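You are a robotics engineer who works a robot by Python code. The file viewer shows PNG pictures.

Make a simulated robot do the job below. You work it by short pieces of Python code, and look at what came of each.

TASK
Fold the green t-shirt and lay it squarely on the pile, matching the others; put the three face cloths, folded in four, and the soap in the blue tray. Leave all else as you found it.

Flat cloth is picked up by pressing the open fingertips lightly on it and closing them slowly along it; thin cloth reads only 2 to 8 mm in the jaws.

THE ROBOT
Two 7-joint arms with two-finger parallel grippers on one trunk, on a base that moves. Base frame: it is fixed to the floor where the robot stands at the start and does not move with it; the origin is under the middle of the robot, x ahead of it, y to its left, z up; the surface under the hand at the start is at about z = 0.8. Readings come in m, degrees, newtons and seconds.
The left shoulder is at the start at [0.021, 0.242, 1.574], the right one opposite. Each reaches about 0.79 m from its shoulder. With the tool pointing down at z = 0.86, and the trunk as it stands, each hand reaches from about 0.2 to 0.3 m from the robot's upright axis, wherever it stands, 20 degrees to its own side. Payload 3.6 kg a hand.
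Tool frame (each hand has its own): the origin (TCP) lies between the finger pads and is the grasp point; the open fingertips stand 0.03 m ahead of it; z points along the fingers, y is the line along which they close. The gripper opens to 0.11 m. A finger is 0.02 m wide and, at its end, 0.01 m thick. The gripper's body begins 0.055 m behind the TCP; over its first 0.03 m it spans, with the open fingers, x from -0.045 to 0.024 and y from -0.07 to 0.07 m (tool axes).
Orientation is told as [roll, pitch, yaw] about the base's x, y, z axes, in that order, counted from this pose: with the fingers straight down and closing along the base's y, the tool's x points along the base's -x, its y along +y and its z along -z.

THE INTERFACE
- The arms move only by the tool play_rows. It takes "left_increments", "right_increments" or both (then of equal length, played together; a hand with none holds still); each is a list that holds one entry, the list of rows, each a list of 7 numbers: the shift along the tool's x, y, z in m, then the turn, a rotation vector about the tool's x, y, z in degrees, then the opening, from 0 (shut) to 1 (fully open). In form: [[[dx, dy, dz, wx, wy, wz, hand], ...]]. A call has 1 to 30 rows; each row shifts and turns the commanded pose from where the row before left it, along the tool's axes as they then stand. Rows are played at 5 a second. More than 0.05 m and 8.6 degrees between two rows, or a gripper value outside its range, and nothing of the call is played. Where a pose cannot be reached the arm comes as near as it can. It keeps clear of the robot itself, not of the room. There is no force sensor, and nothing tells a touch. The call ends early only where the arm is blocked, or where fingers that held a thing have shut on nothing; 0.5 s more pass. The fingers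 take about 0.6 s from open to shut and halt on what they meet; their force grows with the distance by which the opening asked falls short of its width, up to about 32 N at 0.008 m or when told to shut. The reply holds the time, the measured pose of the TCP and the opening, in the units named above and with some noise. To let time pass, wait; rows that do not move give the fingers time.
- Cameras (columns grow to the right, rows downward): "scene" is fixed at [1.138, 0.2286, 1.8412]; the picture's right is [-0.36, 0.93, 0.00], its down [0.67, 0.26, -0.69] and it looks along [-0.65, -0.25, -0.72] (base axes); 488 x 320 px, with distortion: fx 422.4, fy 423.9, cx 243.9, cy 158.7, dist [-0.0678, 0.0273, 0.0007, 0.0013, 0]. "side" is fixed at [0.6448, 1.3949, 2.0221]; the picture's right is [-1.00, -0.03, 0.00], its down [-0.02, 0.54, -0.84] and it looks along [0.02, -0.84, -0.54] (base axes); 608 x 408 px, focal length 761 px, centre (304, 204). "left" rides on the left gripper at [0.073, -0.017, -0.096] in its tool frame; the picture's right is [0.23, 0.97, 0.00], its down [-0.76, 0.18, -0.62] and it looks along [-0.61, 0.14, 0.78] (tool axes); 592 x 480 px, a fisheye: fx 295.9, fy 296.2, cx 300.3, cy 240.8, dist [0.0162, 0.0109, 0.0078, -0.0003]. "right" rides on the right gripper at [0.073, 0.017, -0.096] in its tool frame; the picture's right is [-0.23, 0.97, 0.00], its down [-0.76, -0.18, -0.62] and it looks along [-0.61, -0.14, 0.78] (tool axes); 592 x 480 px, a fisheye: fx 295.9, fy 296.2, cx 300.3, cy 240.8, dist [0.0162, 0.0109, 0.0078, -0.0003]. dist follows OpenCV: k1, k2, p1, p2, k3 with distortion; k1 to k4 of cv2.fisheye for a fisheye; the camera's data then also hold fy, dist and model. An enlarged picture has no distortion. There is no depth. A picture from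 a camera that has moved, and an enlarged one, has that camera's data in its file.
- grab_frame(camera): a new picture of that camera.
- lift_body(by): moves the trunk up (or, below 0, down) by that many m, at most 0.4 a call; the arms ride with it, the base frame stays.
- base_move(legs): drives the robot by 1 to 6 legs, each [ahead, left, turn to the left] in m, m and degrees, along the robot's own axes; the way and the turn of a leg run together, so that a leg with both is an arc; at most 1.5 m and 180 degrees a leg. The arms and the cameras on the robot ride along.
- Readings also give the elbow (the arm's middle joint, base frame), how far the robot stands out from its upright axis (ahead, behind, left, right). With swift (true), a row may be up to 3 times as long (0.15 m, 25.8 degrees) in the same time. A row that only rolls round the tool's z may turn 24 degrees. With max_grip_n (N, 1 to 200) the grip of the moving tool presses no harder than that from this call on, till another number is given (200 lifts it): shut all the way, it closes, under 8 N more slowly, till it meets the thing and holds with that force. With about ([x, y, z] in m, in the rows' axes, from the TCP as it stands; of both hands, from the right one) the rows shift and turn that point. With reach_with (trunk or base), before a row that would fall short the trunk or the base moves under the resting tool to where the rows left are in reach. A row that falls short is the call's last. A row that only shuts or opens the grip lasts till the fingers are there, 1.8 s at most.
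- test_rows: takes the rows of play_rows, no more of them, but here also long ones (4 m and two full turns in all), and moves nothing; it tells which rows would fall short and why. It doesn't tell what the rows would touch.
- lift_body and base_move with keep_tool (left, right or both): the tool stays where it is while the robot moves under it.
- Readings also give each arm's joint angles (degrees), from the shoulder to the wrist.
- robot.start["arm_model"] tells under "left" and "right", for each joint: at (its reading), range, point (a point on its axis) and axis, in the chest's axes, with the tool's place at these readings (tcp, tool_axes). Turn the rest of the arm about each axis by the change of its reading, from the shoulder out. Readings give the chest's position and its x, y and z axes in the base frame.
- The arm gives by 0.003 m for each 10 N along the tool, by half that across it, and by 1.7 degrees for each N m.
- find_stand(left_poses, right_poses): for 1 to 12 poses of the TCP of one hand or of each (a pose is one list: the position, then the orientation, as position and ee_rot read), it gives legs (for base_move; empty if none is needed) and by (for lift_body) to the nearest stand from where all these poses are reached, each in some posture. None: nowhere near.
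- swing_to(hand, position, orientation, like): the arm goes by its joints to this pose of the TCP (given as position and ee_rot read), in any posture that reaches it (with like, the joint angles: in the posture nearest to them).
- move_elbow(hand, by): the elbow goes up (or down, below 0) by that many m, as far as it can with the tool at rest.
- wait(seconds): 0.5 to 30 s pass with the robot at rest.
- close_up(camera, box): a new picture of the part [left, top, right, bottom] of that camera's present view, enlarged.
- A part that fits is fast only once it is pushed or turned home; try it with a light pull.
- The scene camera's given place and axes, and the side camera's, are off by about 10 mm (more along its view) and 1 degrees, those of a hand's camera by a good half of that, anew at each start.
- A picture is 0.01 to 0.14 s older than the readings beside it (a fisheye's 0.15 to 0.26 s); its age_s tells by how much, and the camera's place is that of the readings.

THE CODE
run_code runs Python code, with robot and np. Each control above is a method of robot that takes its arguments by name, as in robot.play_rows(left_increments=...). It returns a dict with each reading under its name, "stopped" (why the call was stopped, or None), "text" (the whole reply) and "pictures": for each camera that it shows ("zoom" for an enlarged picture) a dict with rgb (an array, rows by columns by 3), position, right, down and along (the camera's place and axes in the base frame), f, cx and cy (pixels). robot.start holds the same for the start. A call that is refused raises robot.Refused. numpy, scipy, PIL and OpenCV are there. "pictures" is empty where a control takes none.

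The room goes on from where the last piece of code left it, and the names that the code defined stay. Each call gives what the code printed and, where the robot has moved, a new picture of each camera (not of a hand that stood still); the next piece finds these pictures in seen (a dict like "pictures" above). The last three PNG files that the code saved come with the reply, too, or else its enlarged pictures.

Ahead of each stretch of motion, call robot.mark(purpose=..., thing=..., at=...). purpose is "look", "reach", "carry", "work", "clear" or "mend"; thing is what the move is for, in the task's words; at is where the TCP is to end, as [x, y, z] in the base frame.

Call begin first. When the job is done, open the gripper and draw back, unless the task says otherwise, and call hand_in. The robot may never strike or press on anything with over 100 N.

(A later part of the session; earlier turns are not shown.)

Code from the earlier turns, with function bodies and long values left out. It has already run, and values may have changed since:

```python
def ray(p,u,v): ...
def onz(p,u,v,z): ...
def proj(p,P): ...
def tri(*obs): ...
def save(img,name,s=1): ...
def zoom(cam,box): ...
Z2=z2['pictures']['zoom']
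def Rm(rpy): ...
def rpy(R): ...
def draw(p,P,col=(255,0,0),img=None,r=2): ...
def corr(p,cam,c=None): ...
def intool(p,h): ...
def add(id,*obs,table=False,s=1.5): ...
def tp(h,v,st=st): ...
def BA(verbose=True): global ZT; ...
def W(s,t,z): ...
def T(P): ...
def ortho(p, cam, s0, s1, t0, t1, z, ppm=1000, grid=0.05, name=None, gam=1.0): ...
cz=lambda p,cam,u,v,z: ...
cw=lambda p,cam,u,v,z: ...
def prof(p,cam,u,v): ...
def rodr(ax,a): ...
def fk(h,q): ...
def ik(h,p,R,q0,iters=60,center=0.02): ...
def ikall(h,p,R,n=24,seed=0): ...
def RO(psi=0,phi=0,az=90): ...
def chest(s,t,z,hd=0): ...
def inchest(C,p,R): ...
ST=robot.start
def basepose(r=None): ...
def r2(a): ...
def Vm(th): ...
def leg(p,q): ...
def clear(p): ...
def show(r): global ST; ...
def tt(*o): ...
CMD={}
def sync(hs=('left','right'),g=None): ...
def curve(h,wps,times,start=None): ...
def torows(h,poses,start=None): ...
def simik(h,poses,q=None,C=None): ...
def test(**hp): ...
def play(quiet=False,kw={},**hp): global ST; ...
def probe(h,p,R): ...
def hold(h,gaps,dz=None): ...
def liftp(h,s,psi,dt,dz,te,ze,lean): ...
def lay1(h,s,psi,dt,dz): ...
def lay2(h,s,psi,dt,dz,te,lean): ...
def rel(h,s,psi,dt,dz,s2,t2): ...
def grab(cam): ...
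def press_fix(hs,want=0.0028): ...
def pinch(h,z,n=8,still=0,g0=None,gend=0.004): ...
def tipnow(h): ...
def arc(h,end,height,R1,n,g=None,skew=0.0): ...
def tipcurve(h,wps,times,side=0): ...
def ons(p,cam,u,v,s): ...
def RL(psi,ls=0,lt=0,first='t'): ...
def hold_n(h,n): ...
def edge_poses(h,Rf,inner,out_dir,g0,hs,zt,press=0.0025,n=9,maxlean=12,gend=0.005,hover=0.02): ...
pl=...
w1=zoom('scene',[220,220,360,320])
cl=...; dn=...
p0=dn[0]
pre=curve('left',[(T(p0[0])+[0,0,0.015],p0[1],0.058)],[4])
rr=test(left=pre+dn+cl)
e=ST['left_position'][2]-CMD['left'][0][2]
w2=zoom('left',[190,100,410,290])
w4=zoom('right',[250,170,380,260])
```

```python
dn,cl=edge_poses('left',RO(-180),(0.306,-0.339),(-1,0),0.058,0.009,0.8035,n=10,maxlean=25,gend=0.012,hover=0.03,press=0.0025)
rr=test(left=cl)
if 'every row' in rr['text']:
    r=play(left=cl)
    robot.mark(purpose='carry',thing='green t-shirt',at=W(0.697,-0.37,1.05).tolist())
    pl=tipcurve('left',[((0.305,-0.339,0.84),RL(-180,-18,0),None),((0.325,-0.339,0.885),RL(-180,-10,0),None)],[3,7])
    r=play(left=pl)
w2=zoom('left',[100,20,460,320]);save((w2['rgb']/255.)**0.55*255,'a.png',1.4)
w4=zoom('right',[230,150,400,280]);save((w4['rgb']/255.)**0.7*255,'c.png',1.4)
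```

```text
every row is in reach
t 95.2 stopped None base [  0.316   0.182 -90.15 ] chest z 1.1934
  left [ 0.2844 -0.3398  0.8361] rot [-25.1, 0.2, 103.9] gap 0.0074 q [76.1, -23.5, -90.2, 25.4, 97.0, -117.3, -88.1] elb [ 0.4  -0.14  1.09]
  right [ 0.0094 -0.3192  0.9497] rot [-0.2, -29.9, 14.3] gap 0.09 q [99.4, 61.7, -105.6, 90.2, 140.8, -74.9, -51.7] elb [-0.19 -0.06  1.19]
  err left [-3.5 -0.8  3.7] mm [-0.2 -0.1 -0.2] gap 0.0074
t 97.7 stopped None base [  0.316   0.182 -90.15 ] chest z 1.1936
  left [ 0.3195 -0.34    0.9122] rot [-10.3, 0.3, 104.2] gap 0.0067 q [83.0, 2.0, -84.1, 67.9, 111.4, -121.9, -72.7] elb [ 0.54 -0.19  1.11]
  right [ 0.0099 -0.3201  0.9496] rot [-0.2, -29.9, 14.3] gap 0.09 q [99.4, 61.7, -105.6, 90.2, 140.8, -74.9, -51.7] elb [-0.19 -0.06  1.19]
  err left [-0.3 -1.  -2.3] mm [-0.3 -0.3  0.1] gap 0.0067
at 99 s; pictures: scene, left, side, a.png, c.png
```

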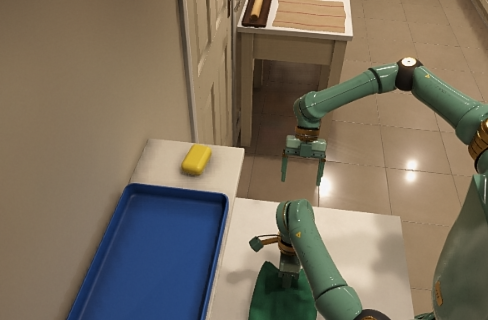

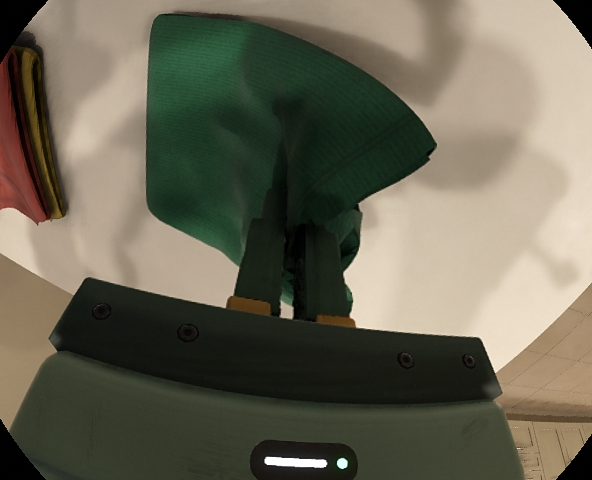

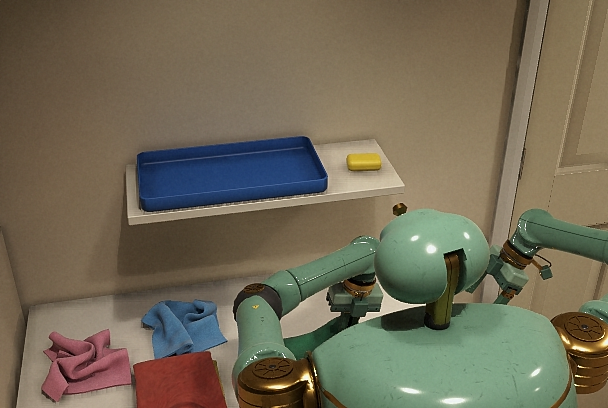

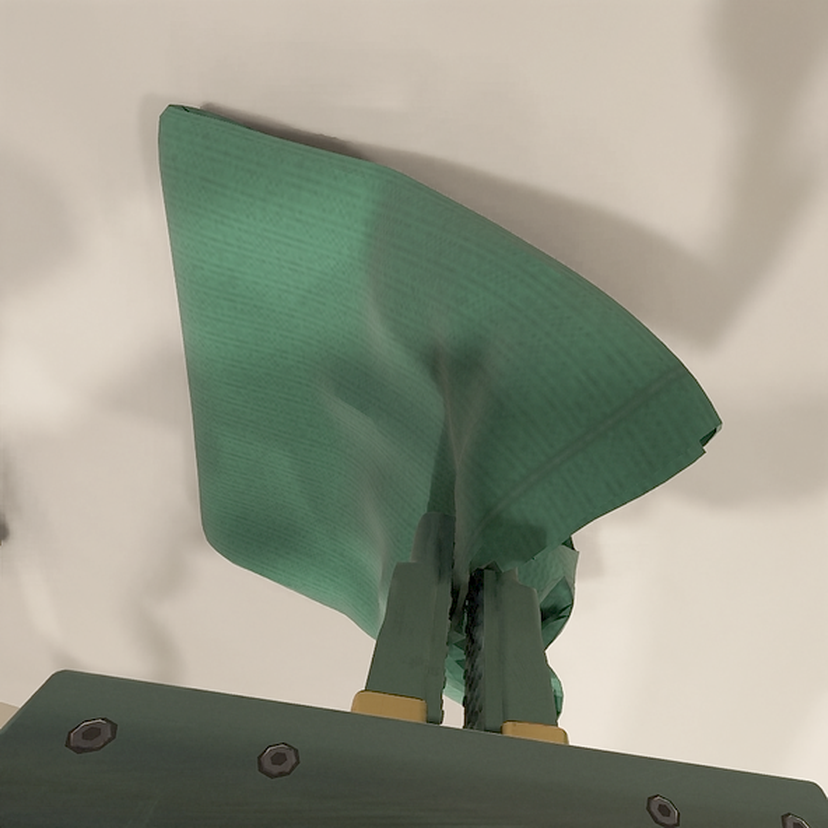

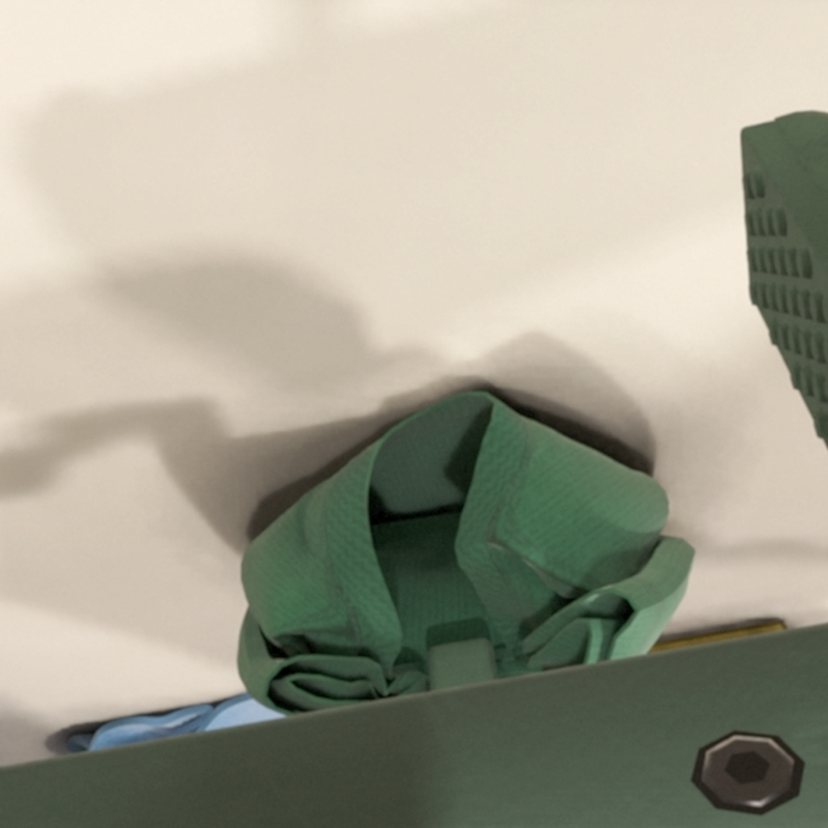

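```python
pl=tipcurve('left',[((0.385,-0.335,0.965),RL(-178,-2,3),None),((0.47,-0.325,1.025),RL(-165,0,10),None),((0.60,-0.34,1.04),RL(-120,0,18),None),((0.70,-0.365,1.035),RL(-88,0,22),None)],[4,9,17,25])
rr=test(left=pl);simik('left',pl)
if 'every row' in rr['text']: r=play(left=pl)
w2=zoom('left',[140,20,480,320]);save((w2['rgb']/255.)**0.55*255,'a.png',1.4)
w4=zoom('side',[80,200,330,408]);save((w4['rgb']/255.)**0.7*255,'c.png',1.4)
```

```text
every row is in reach
    left 2 [ 0.365 -0.335  0.974] [  90.   15.  -83.   85.  118. -119.  -70.] err 0.000 0.0 elb [ 0.61 -0.2   1.15] wr [ 0.35 -0.33  1.16]
    left 5 [ 0.418 -0.328  1.025] [  97.   28.  -84.   97.  122. -116.  -65.] err 0.000 0.0 elb [ 0.67 -0.18  1.19] wr [ 0.41 -0.31  1.21]
    left 8 [ 0.47  -0.32   1.055] [ 102.   38.  -85.  106.  122. -113.  -60.] err 0.000 0.0 elb [ 0.73 -0.15  1.21] wr [ 0.47 -0.29  1.24]
    left 11 [ 0.521 -0.321  1.063] [ 104.   48.  -86.  110.  120. -108.  -51.] err 0.000 0.0 elb [ 0.77 -0.12  1.22] wr [ 0.52 -0.28  1.25]
    left 14 [ 0.57  -0.327  1.068] [ 104.   55.  -87.  111.  117. -106.  -42.] err 0.000 0.0 elb [ 0.79 -0.09  1.21] wr [ 0.57 -0.27  1.25]
    left 17 [ 0.615 -0.333  1.068] [ 103.   61.  -86.  110.  113. -103.  -34.] err 0.000 0.0 elb [ 0.82 -0.07  1.21] wr [ 0.62 -0.27  1.25]
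    left 20 [ 0.664 -0.345  1.066] [101.  66. -84. 106. 111. -99. -33.] err 0.000 0.0 elb [ 0.83 -0.04  1.2 ] wr [ 0.67 -0.28  1.24]
    left 23 [ 0.697 -0.353  1.063] [ 99.  69. -82. 103. 109. -97. -28.] err 0.000 0.0 elb [ 0.84 -0.03  1.2 ] wr [ 0.7  -0.28  1.24]
    left 24 [ 0.7   -0.354  1.063] [ 98.  69. -82. 103. 109. -96. -24.] err 0.000 0.0 elb [ 0.84 -0.03  1.2 ] wr [ 0.7  -0.28  1.24]
t 107.0 stopped None base [  0.316   0.182 -90.15 ] chest z 1.1936
  left [ 0.7    -0.3537  1.0614] rot [22.3, -0.6, -164.0] gap 0.006 q [90.7, 68.7, -72.2, 103.5, 107.8, -99.6, -23.1] elb [ 0.84 -0.03  1.18]
  right [ 0.0102 -0.3201  0.9496] rot [-0.2, -29.9, 14.3] gap 0.09 q [99.3, 61.7, -105.6, 90.2, 140.8, -74.9, -51.7] elb [-0.19 -0.06  1.19]
  err left [-0.   0.  -1.4] mm [-0.3 -0.2 -0. ] gap 0.006
at 108 s; pictures: scene, left, side, a.png, c.png
```

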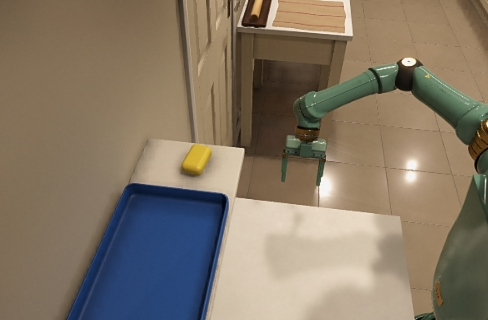

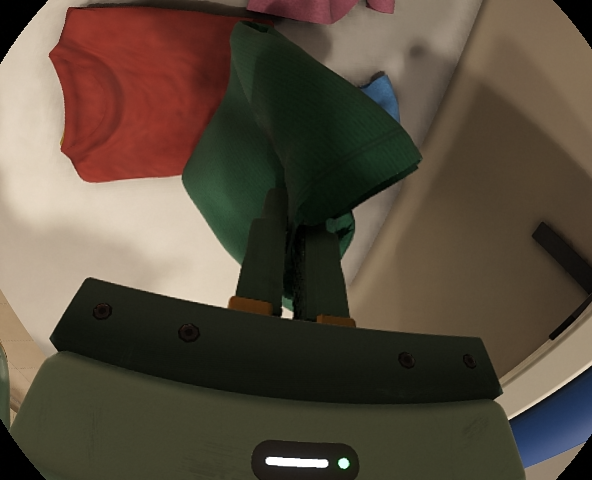

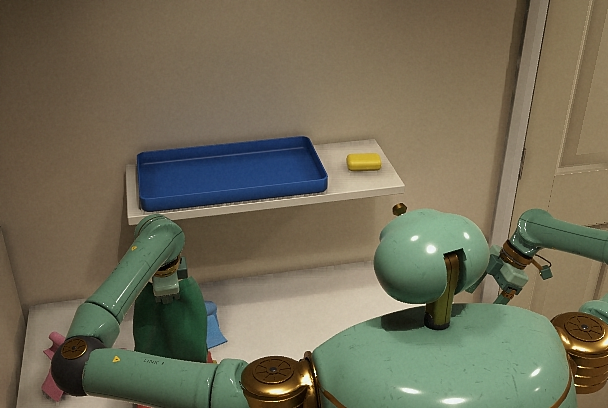

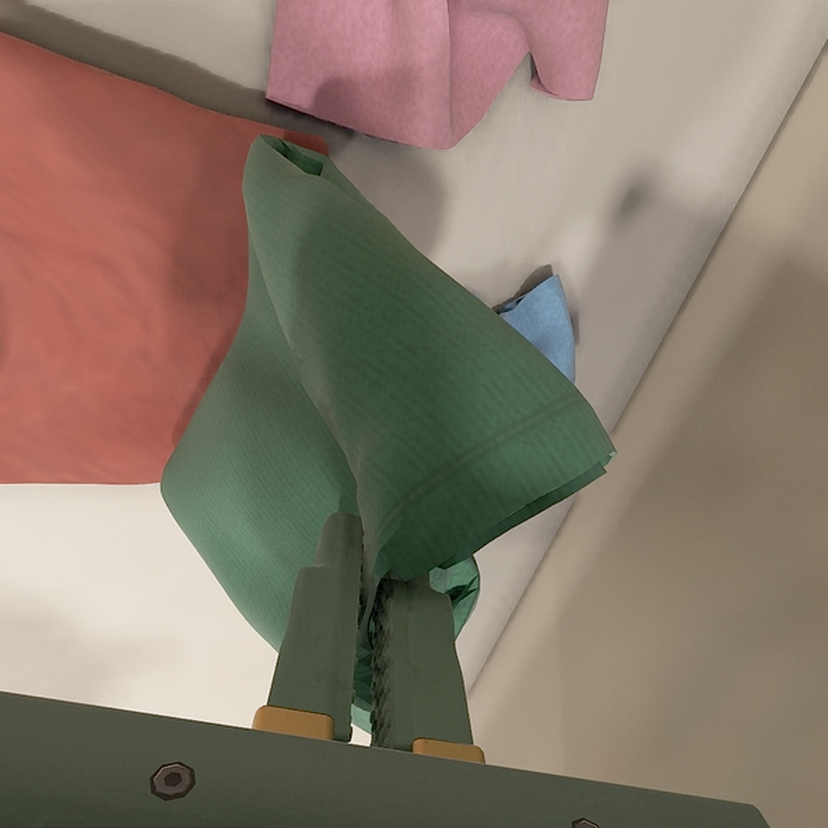

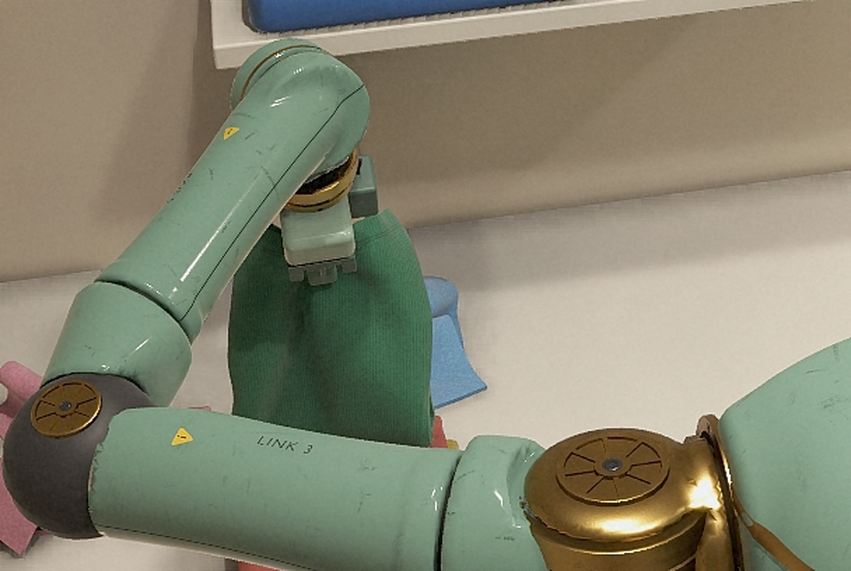

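```python
Lp=seen['left']
for z in (0.855,0.865,0.875): print(z,[cz(Lp,'left',u,v,z).round(3) for u,v in [(236,22),(268,27),(182,178)]])
print('red',[cz(Lp,'left',u,v,0.838).round(3) for u,v in [(70,7),(84,181),(49,54),(61,150),(182,175),(240,17)]])
ortho(Lp,'left',0.56,0.85,-0.48,-0.14,0.838,ppm=2500,grid=0.02,name='a.png',gam=0.6);
```

```text
0.855 [array([ 0.786, -0.355,  0.855]), array([ 0.788, -0.386,  0.855]), array([ 0.622, -0.325,  0.855])]
0.865 [array([ 0.786, -0.353,  0.865]), array([ 0.787, -0.383,  0.865]), array([ 0.627, -0.325,  0.865])]
0.875 [array([ 0.785, -0.352,  0.875]), array([ 0.787, -0.38 ,  0.875]), array([ 0.633, -0.324,  0.875])]
red [array([ 0.787, -0.204,  0.838]), array([ 0.611, -0.213,  0.838]), array([ 0.745, -0.185,  0.838]), array([ 0.648, -0.191,  0.838]), array([ 0.617, -0.326,  0.838]), array([ 0.792, -0.361,  0.838])]
at 108 s; pictures: a.png
```

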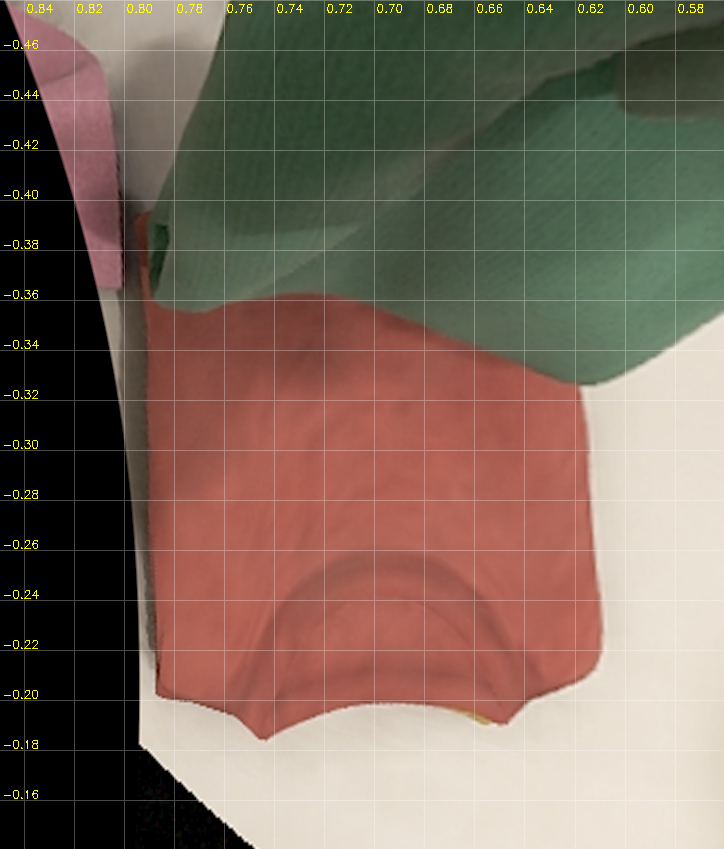

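```python
pl=tipcurve('left',[((0.699,-0.405,1.02),RL(-80,0,22),None)],[7])
r=play(left=pl)
Lp=grab('left')
w2=zoom('left',[140,0,480,300]);save((w2['rgb']/255.)**0.55*255,'a.png',1.4)
w4=zoom('side',[80,200,330,408]);save((w4['rgb']/255.)**0.7*255,'c.png',1.4)
ortho(Lp,'left',0.56,0.85,-0.48,-0.14,0.845,ppm=2500,grid=0.02,name='b.png',gam=0.6);
```

```text
t 113.1 stopped None base [  0.316   0.182 -90.15 ] chest z 1.1936
  left [ 0.6985 -0.3936  1.0478] rot [22.0, -3.5, -156.7] gap 0.006 q [89.7, 62.2, -72.5, 93.6, 104.8, -97.4, -19.8] elb [ 0.82 -0.06  1.17]
  right [ 0.0101 -0.3202  0.9495] rot [-0.2, -29.9, 14.3] gap 0.09 q [99.3, 61.7, -105.6, 90.2, 140.8, -74.9, -51.7] elb [-0.19 -0.06  1.19]
  err left [-0.5  0.2 -0. ] mm [-0.3 -0.3 -0.1] gap 0.006
at 114 s; pictures: scene, left, side, a.png, c.png, b.png
```

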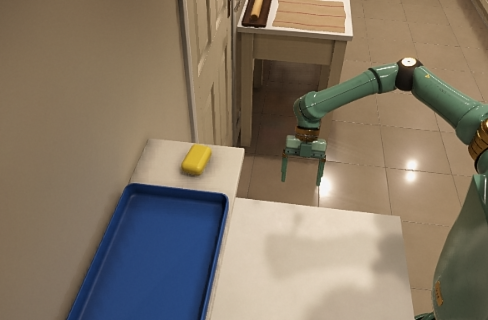

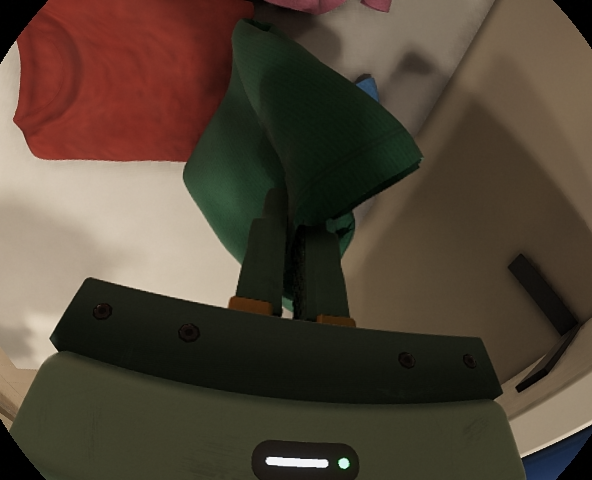

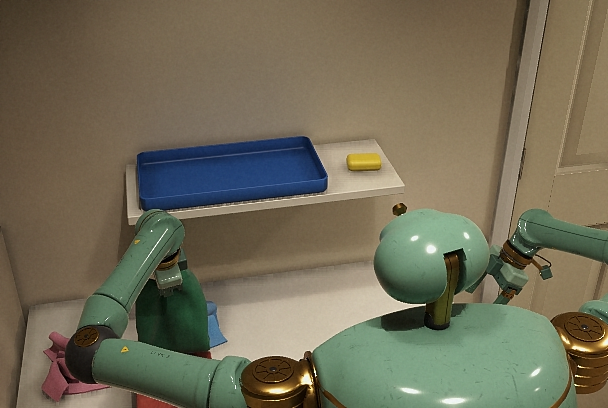

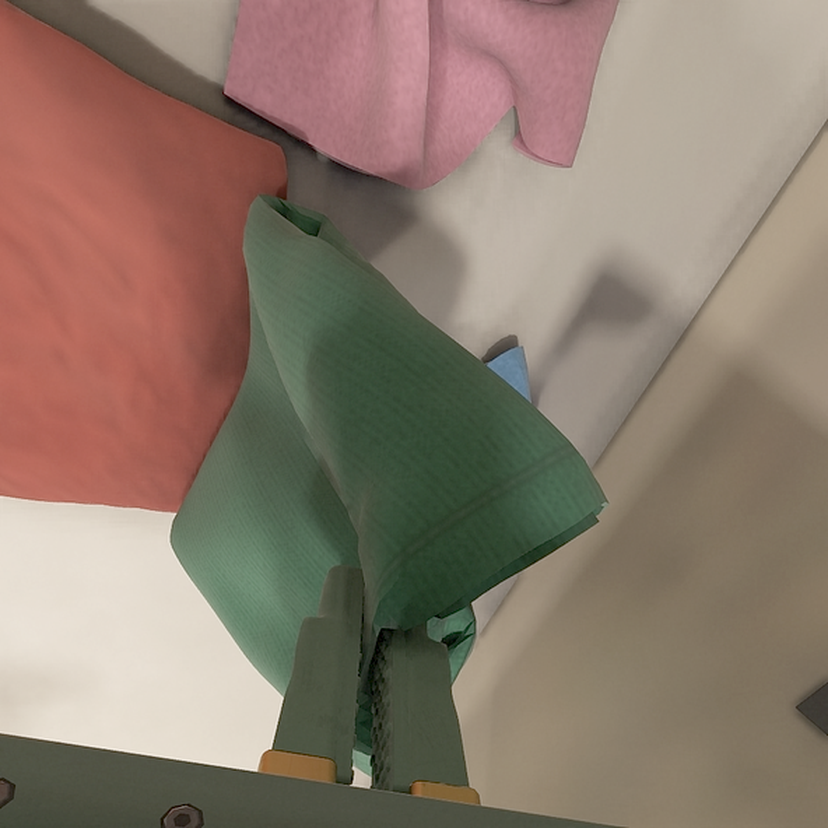

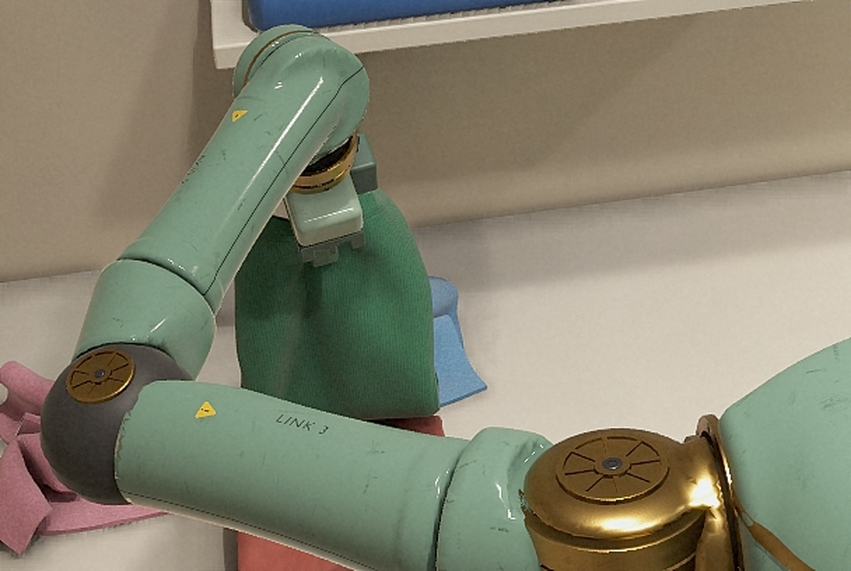

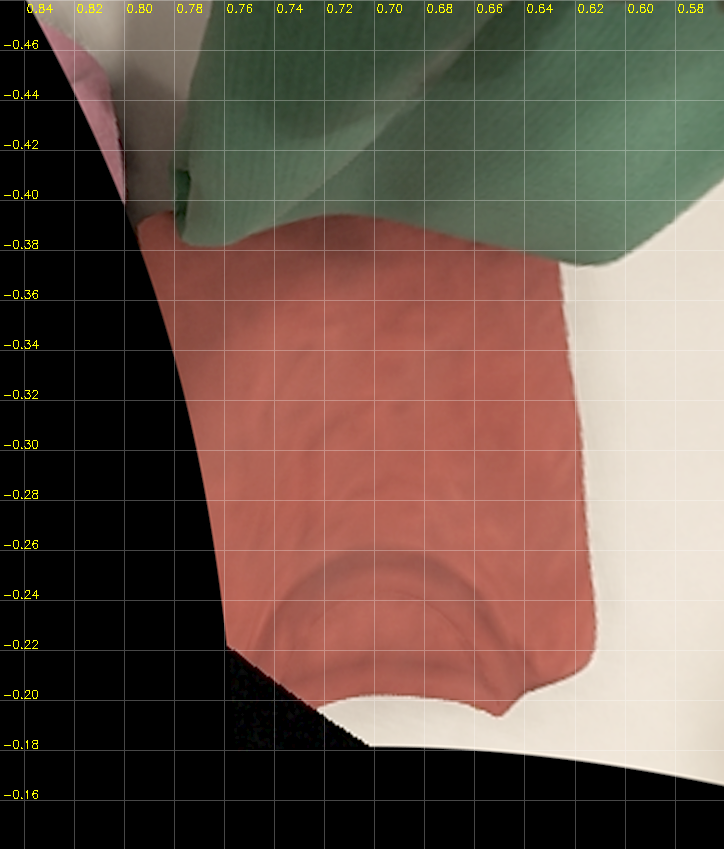

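```python
pl=tipcurve('left',[((0.705,-0.393,0.998),RL(-81,0,25),None),((0.703,-0.325,0.972),RL(-84,0,36),None),((0.700,-0.268,0.918),RL(-87,0,48),None),((0.698,-0.240,0.868),RL(-88,0,55),None)],[4,9,14,19])
rr=test(left=pl);simik('left',pl)
if 'every row' in rr['text']: r=play(left=pl)
Lp=grab('left')
w4=zoom('side',[80,260,280,408]);save((w4['rgb']/255.)**0.7*255,'c.png',1.4)
ortho(Lp,'left',0.56,0.85,-0.48,-0.14,0.85,ppm=2500,grid=0.02,name='b.png',gam=0.6);
```

```text
every row is in reach
    left 2 [ 0.704 -0.385  1.032] [ 86.  65. -72.  97. 101. -92. -22.] err 0.000 0.0 elb [ 0.83 -0.05  1.17] wr [ 0.7  -0.31  1.21]
    left 5 [ 0.704 -0.357  1.015] [ 81.  72. -71. 108.  92. -83. -21.] err 0.000 0.0 elb [ 0.84 -0.01  1.16] wr [ 0.7  -0.26  1.18]
    left 8 [ 0.703 -0.307  0.996] [ 73.  83. -72. 123.  78. -70. -17.] err 0.000 0.0 elb [0.86 0.04 1.17] wr [ 0.7  -0.2   1.15]
    left 11 [ 0.701 -0.267  0.963] [ 64.  91. -76. 132.  52. -56.  -8.] err 0.000 0.0 elb [0.87 0.08 1.18] wr [ 0.7  -0.14  1.1 ]
    left 14 [ 0.699 -0.238  0.926] [ 56.  93. -83. 135.  21. -49.  10.] err 0.000 0.0 elb [0.87 0.1  1.19] wr [ 0.7  -0.09  1.05]
    left 17 [ 0.698 -0.218  0.889] [ 49.  91. -88. 133.  -3. -50.  28.] err 0.000 0.0 elb [0.87 0.09 1.18] wr [ 0.7  -0.06  1.  ]
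    left 18 [ 0.698 -0.215  0.885] [ 47.  91. -88. 133.  -8. -51.  32.] err 0.000 0.0 elb [0.87 0.09 1.17] wr [ 0.7  -0.06  0.99]
t 117.9 stopped None base [  0.316   0.182 -90.15 ] chest z 1.1936
  left [ 0.6971 -0.2155  0.8847] rot [54.8, -1.4, -164.9] gap 0.0058 q [52.6, 90.9, -94.0, 132.8, -7.4, -51.5, 30.8] elb [0.87 0.09 1.17]
  right [ 0.0102 -0.3201  0.9496] rot [-0.2, -29.9, 14.3] gap 0.09 q [99.3, 61.7, -105.6, 90.2, 140.8, -74.9, -51.7] elb [-0.19 -0.06  1.19]
  err left [-0.9 -0.1 -0.5] mm [ 0.2 -0.2 -0.2] gap 0.0058
at 118 s; pictures: scene, left, side, c.png, b.png
```

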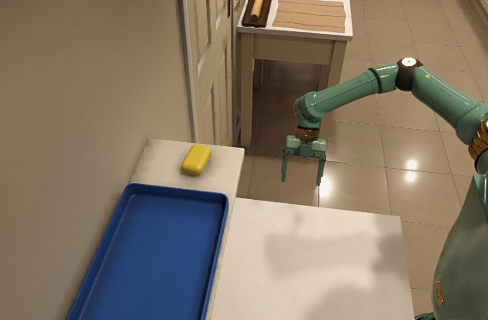

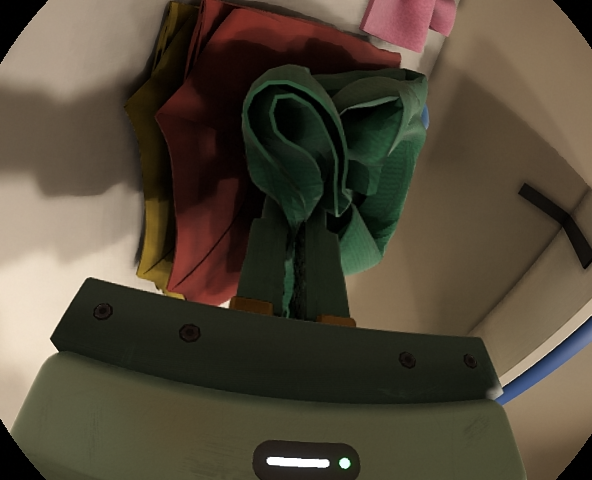

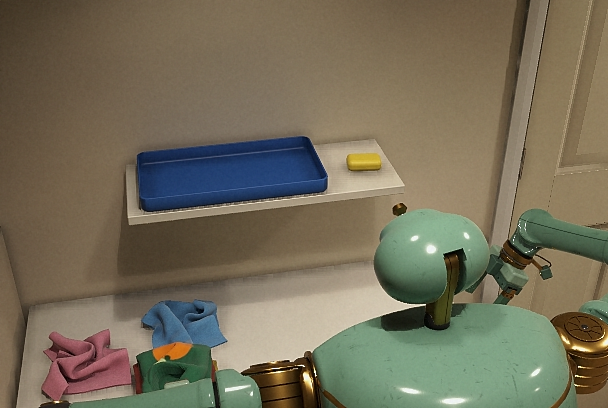

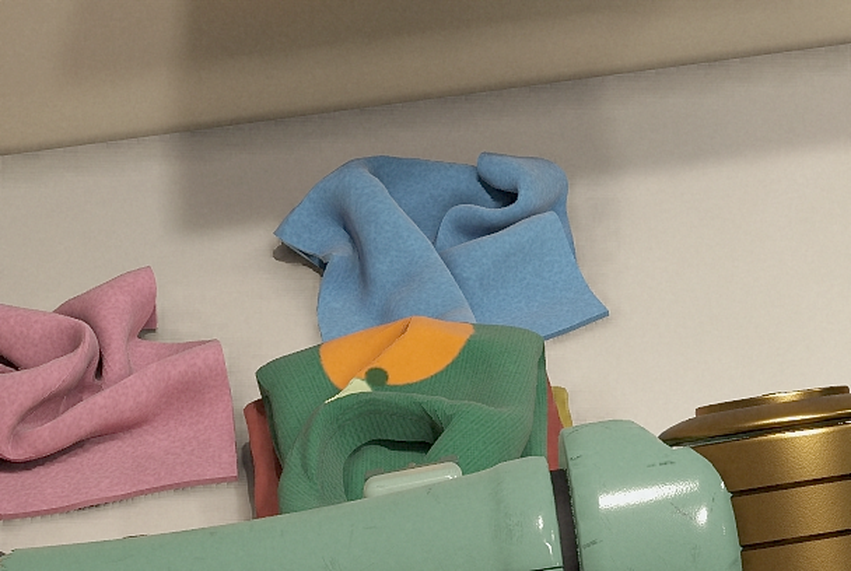

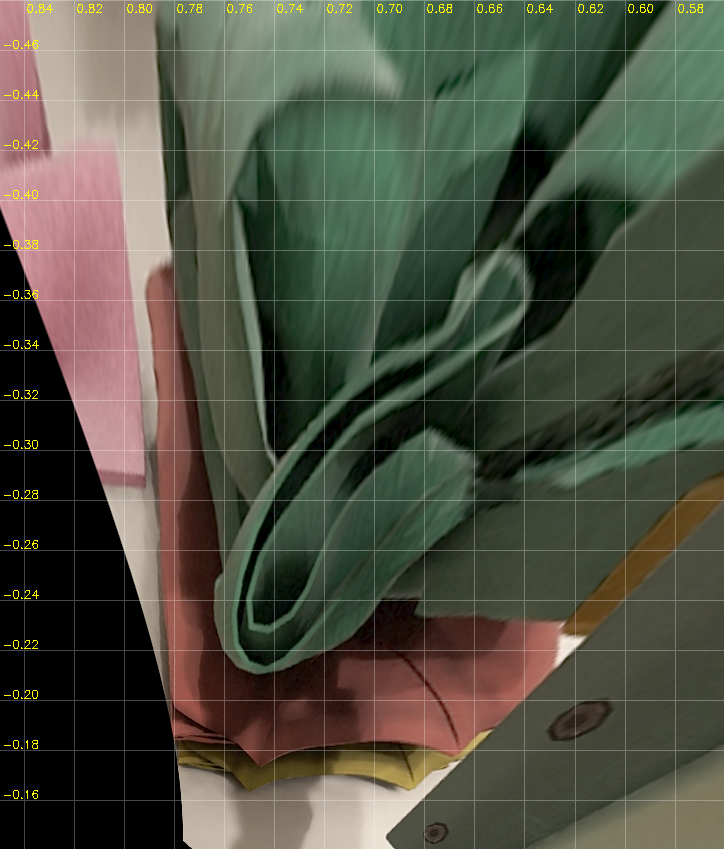

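```python
for z in (0.85,0.86,0.87): print(z,[cz(w4,'side',u/1.4,v/1.4,z).round(3) for u,v in [(545,333),(258,372),(412,318),(475,323)]],cz(Lp,'left',424,75,z).round(3))
print('red',[cz(Z2,'side',u,v,0.838).round(3) for u,v in [(446,275),(265,307)]],cz(Lp,'left',401,55,0.836))
w2=zoom('left',[200,20,460,300]);save((w2['rgb']/255.)**0.55*255,'a.png',1.6)
```

```text
0.85 [array([ 0.617, -0.395,  0.85 ]), array([ 0.78 , -0.398,  0.85 ]), array([ 0.691, -0.425,  0.85 ]), array([ 0.656, -0.412,  0.85 ])] [ 0.787 -0.475  0.85 ]
0.86 [array([ 0.617, -0.384,  0.86 ]), array([ 0.78 , -0.388,  0.86 ]), array([ 0.691, -0.413,  0.86 ]), array([ 0.656, -0.401,  0.86 ])] [ 0.785 -0.431  0.86 ]
0.87 [array([ 0.618, -0.373,  0.87 ]), array([ 0.779, -0.377,  0.87 ]), array([ 0.691, -0.402,  0.87 ]), array([ 0.656, -0.39 ,  0.87 ])] [ 0.783 -0.387  0.87 ]
red [array([ 0.618, -0.393,  0.838]), array([ 0.789, -0.387,  0.838])] [ 0.7949 -0.4163  0.836 ]
at 119 s; pictures: a.png
```

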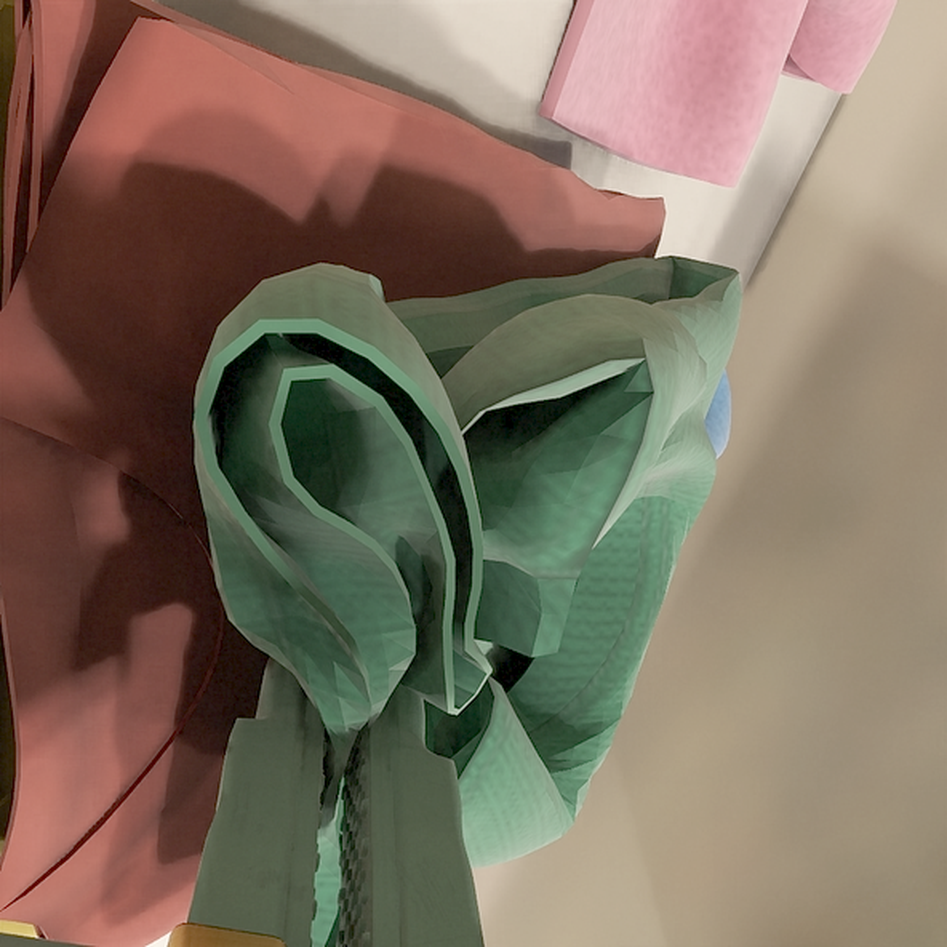

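```python
robot.mark(purpose='clear',thing='green t-shirt',at=W(0.698,-0.15,0.94).tolist())
pl=tipcurve('left',[((0.698,-0.240,0.874),RL(-88,0,36),0.022),((0.698,-0.225,0.860),RL(-88,0,14),None),((0.698,-0.190,0.855),RL(-88,0,4),None),((0.698,-0.18,0.90),RL(-88,0,4),0.03)],[4,8,13,17],side=(0,-1,0))
rr=test(left=pl)
if 'every row' in rr['text']: r=play(left=pl)
Lp=grab('left')
w2=zoom('left',[220,0,592,320]);save((w2['rgb']/255.)**0.55*255,'a.png',1.6)
w4=zoom('side',[80,260,280,408]);save((w4['rgb']/255.)**0.7*255,'c.png',1.4)
ortho(Lp,'left',0.56,0.85,-0.48,-0.14,0.855,ppm=2500,grid=0.02,name='b.png',gam=0.6);
```

```text
every row is in reach
t 122.9 stopped None base [  0.316   0.182 -90.15 ] chest z 1.1936
  left [ 0.6975 -0.1587  0.928 ] rot [4.1, 0.0, -163.9] gap 0.031 q [66.3, 90.2, -74.3, 131.9, 102.4, -89.4, -17.8] elb [0.87 0.08 1.18]
  right [ 0.0102 -0.3201  0.9495] rot [-0.2, -29.9, 14.3] gap 0.09 q [99.3, 61.7, -105.6, 90.2, 140.8, -74.9, -51.7] elb [-0.19 -0.06  1.19]
  err left [ 0.2 -0.7 -0.5] mm [-0.1 -0.1 -0. ] gap 0.031
at 123 s; pictures: scene, left, side, a.png, c.png, b.png
```

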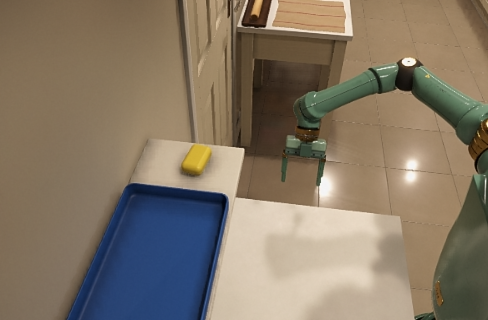

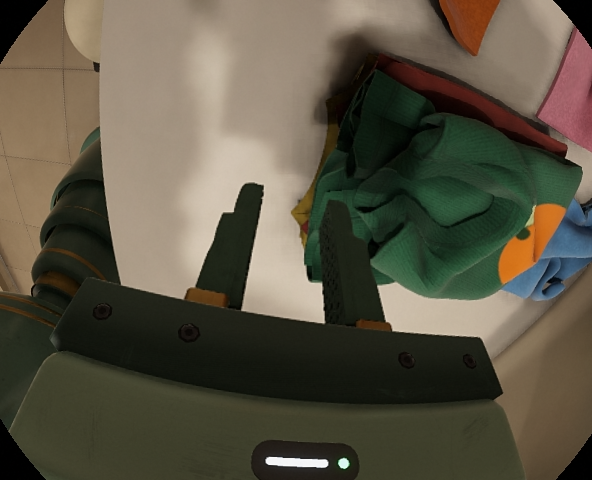

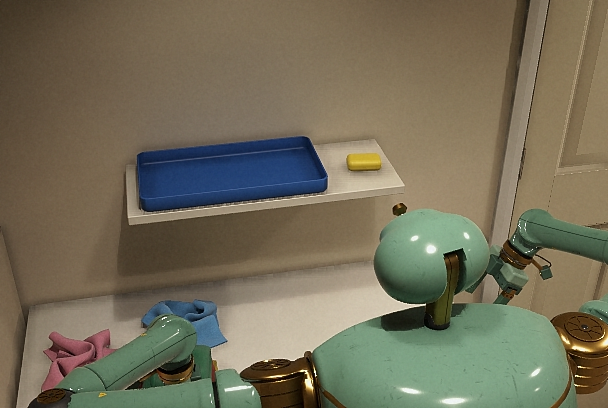

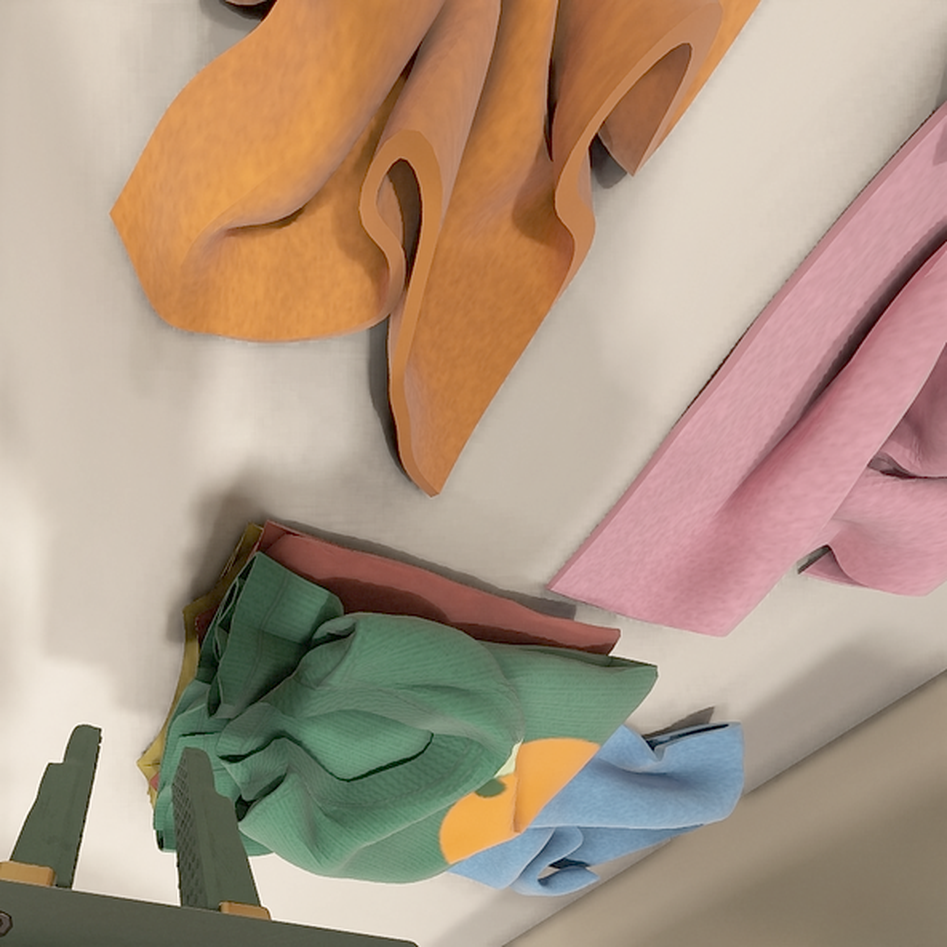

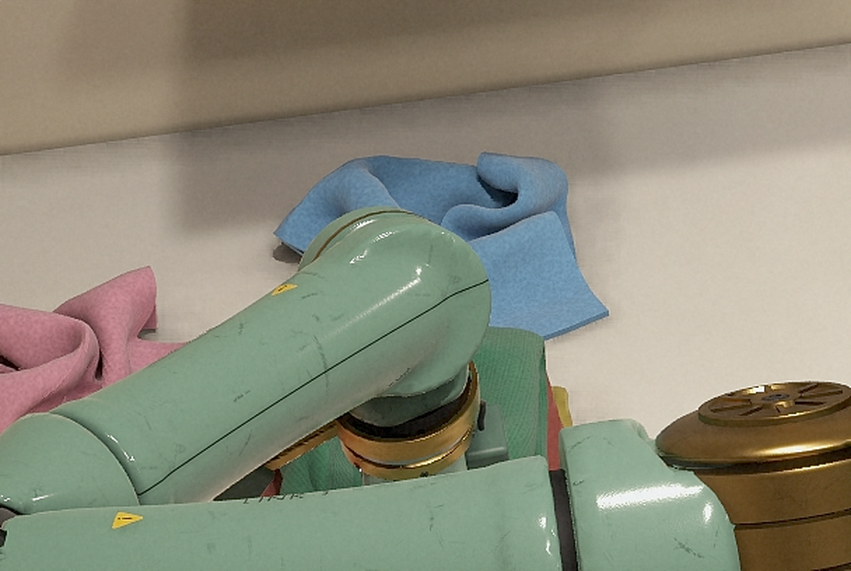

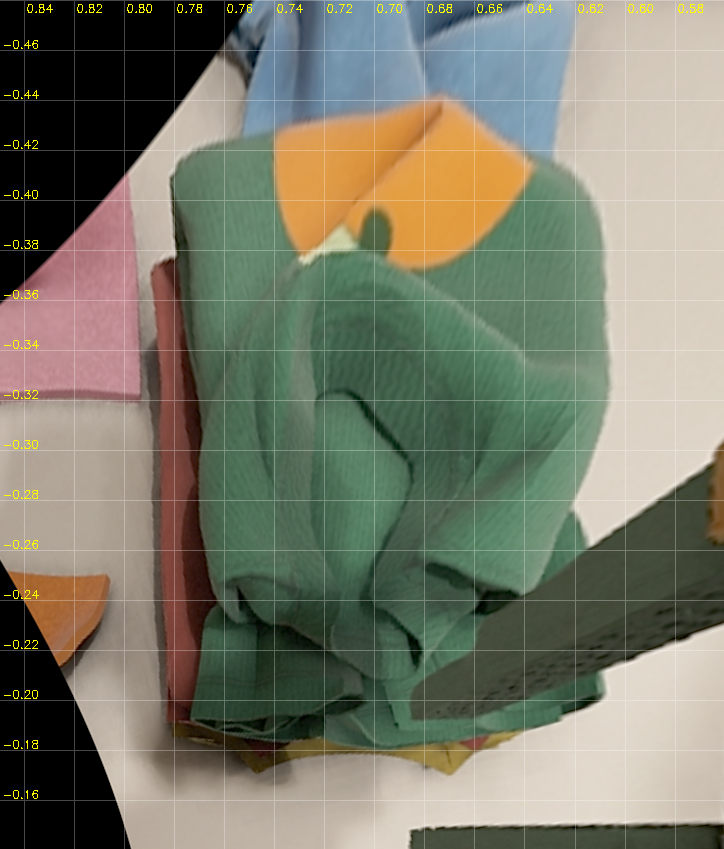

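```python
w2=zoom('left',[285,45,585,310]);save((w2['rgb']/255.)**0.55*255,'a.png',2)
w3=zoom('left',[300,70,460,290]);save((w3['rgb']/255.)**0.5*255,'b.png',2)
```

```text
at 123 s; pictures: a.png, b.png
```

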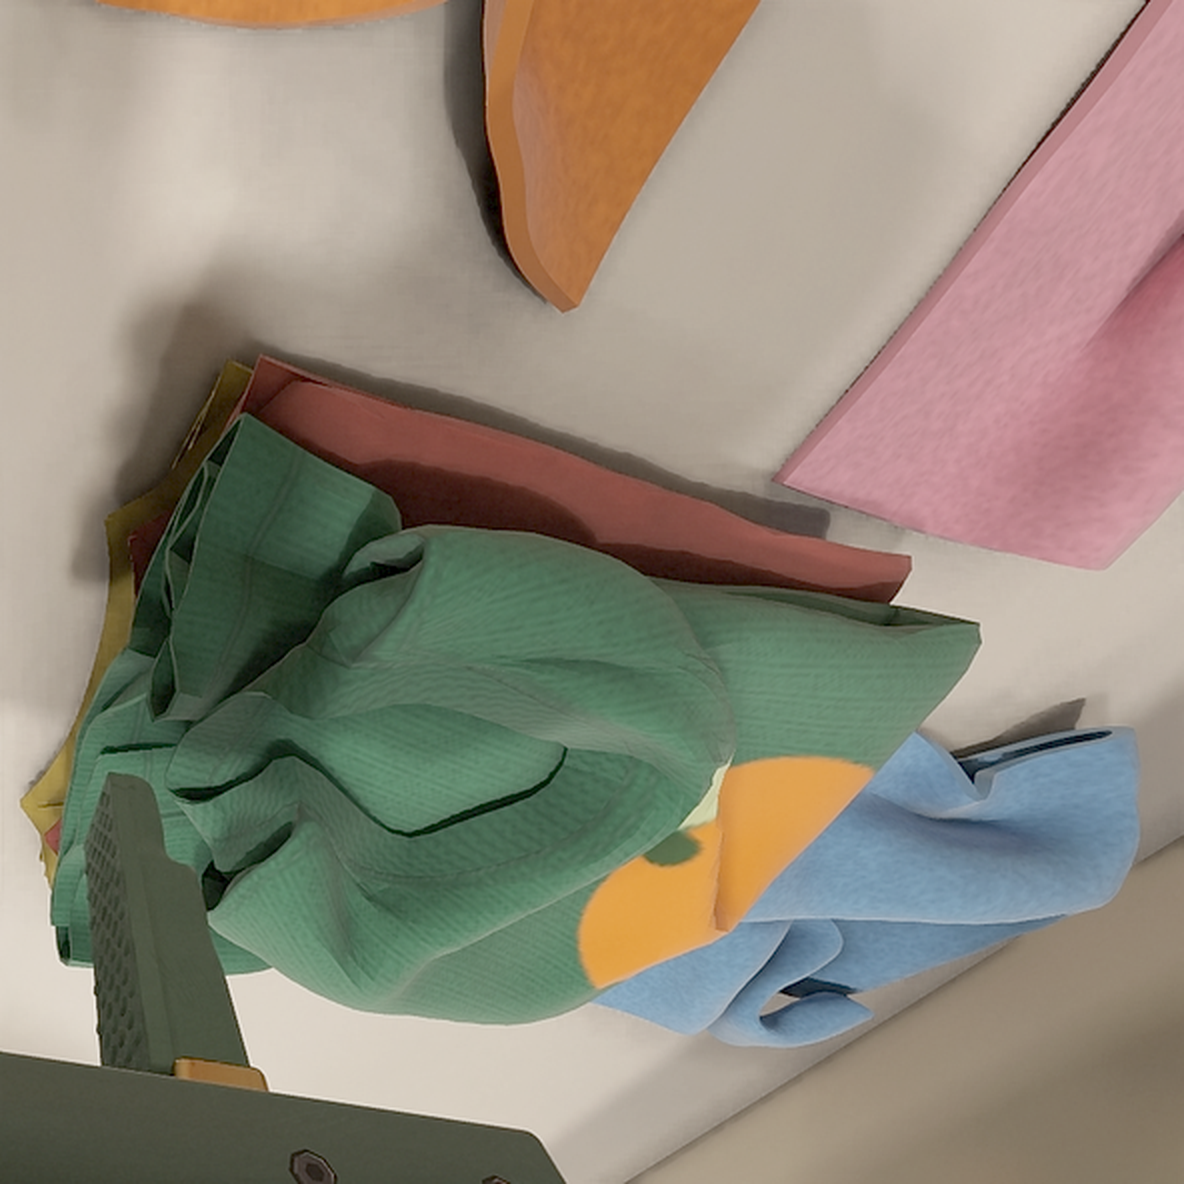

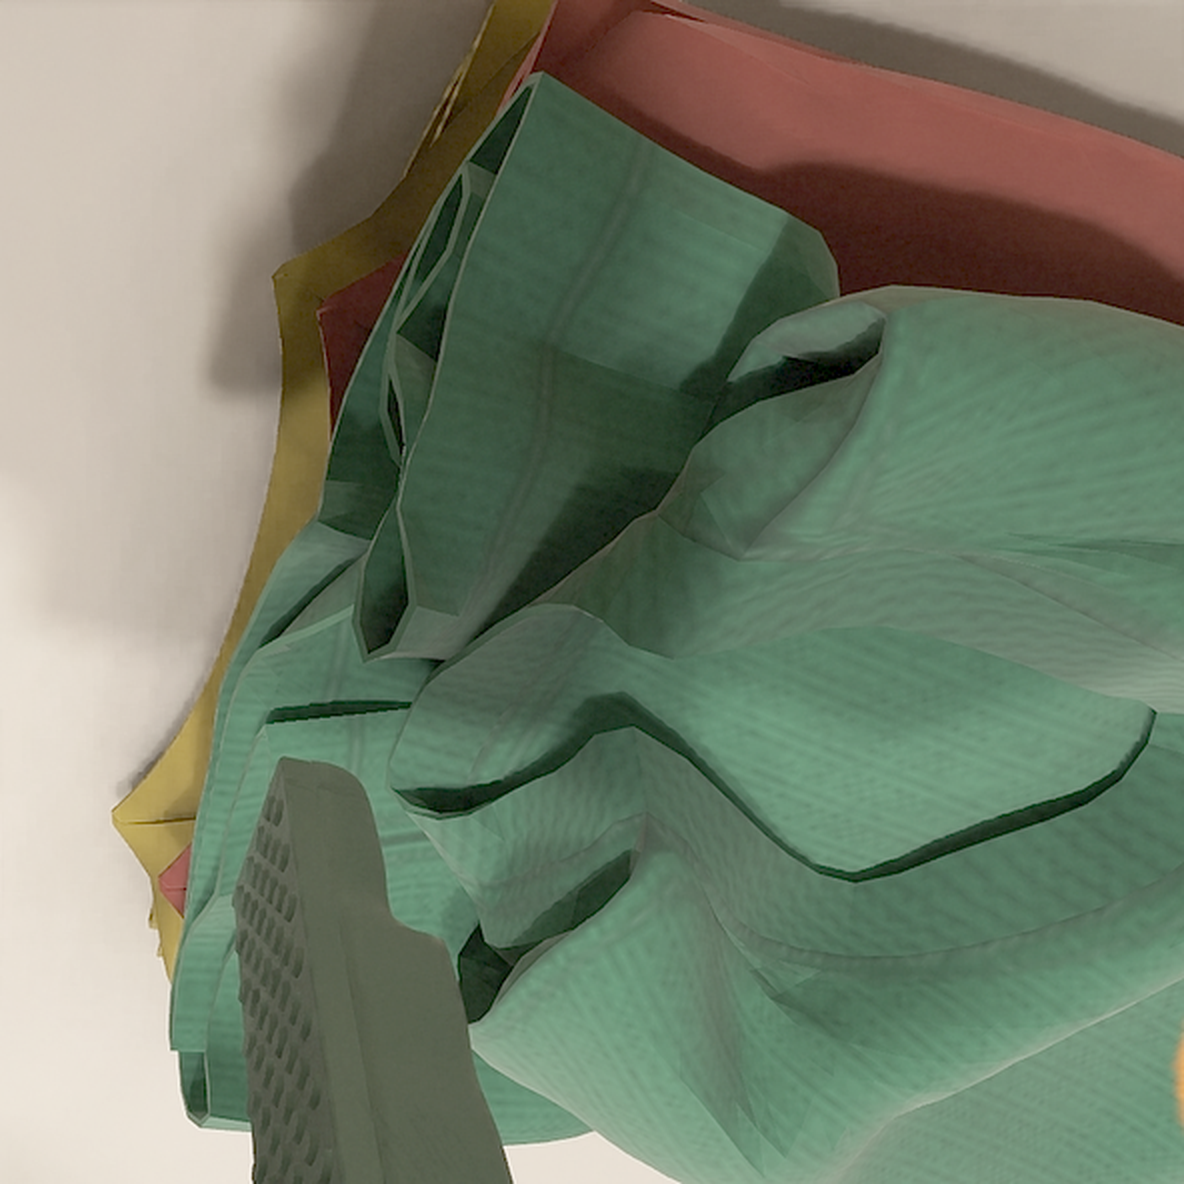

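```python
wA=w2;wB=w3
robot.mark(purpose='mend',thing='green t-shirt',at=W(0.708,-0.27,0.885).tolist())
pl=tipcurve('left',[((0.703,-0.22,0.915),RL(-45,0,8),0.015),((0.708,-0.27,0.912),RL(2,0,10),0.0)],[6,12])
rr=test(left=pl)
if 'every row' in rr['text']: r=play(left=pl)
wC=zoom('left',[120,20,460,320]);save((wC['rgb']/255.)**0.55*255,'a.png',2)
w4=zoom('side',[80,260,280,408]);save((w4['rgb']/255.)**0.7*255,'c.png',1.4)
```

```text
every row is in reach
t 125.7 stopped None base [  0.316   0.182 -90.15 ] chest z 1.1936
  left [ 0.7082 -0.2652  0.9413] rot [-0.1, -9.9, -73.9] gap 0.0 q [75.5, 77.4, -76.1, 113.6, 103.2, -91.5, 66.6] elb [0.85 0.02 1.16]
  right [ 0.0102 -0.32    0.9497] rot [-0.2, -29.9, 14.3] gap 0.09 q [99.3, 61.7, -105.6, 90.2, 140.8, -74.9, -51.7] elb [-0.19 -0.06  1.19]
  err left [ 0.2 -0.4 -0.2] mm [ 0.1 -0.2 -0. ] gap 0.0
at 126 s; pictures: scene, left, side, a.png, c.png
```

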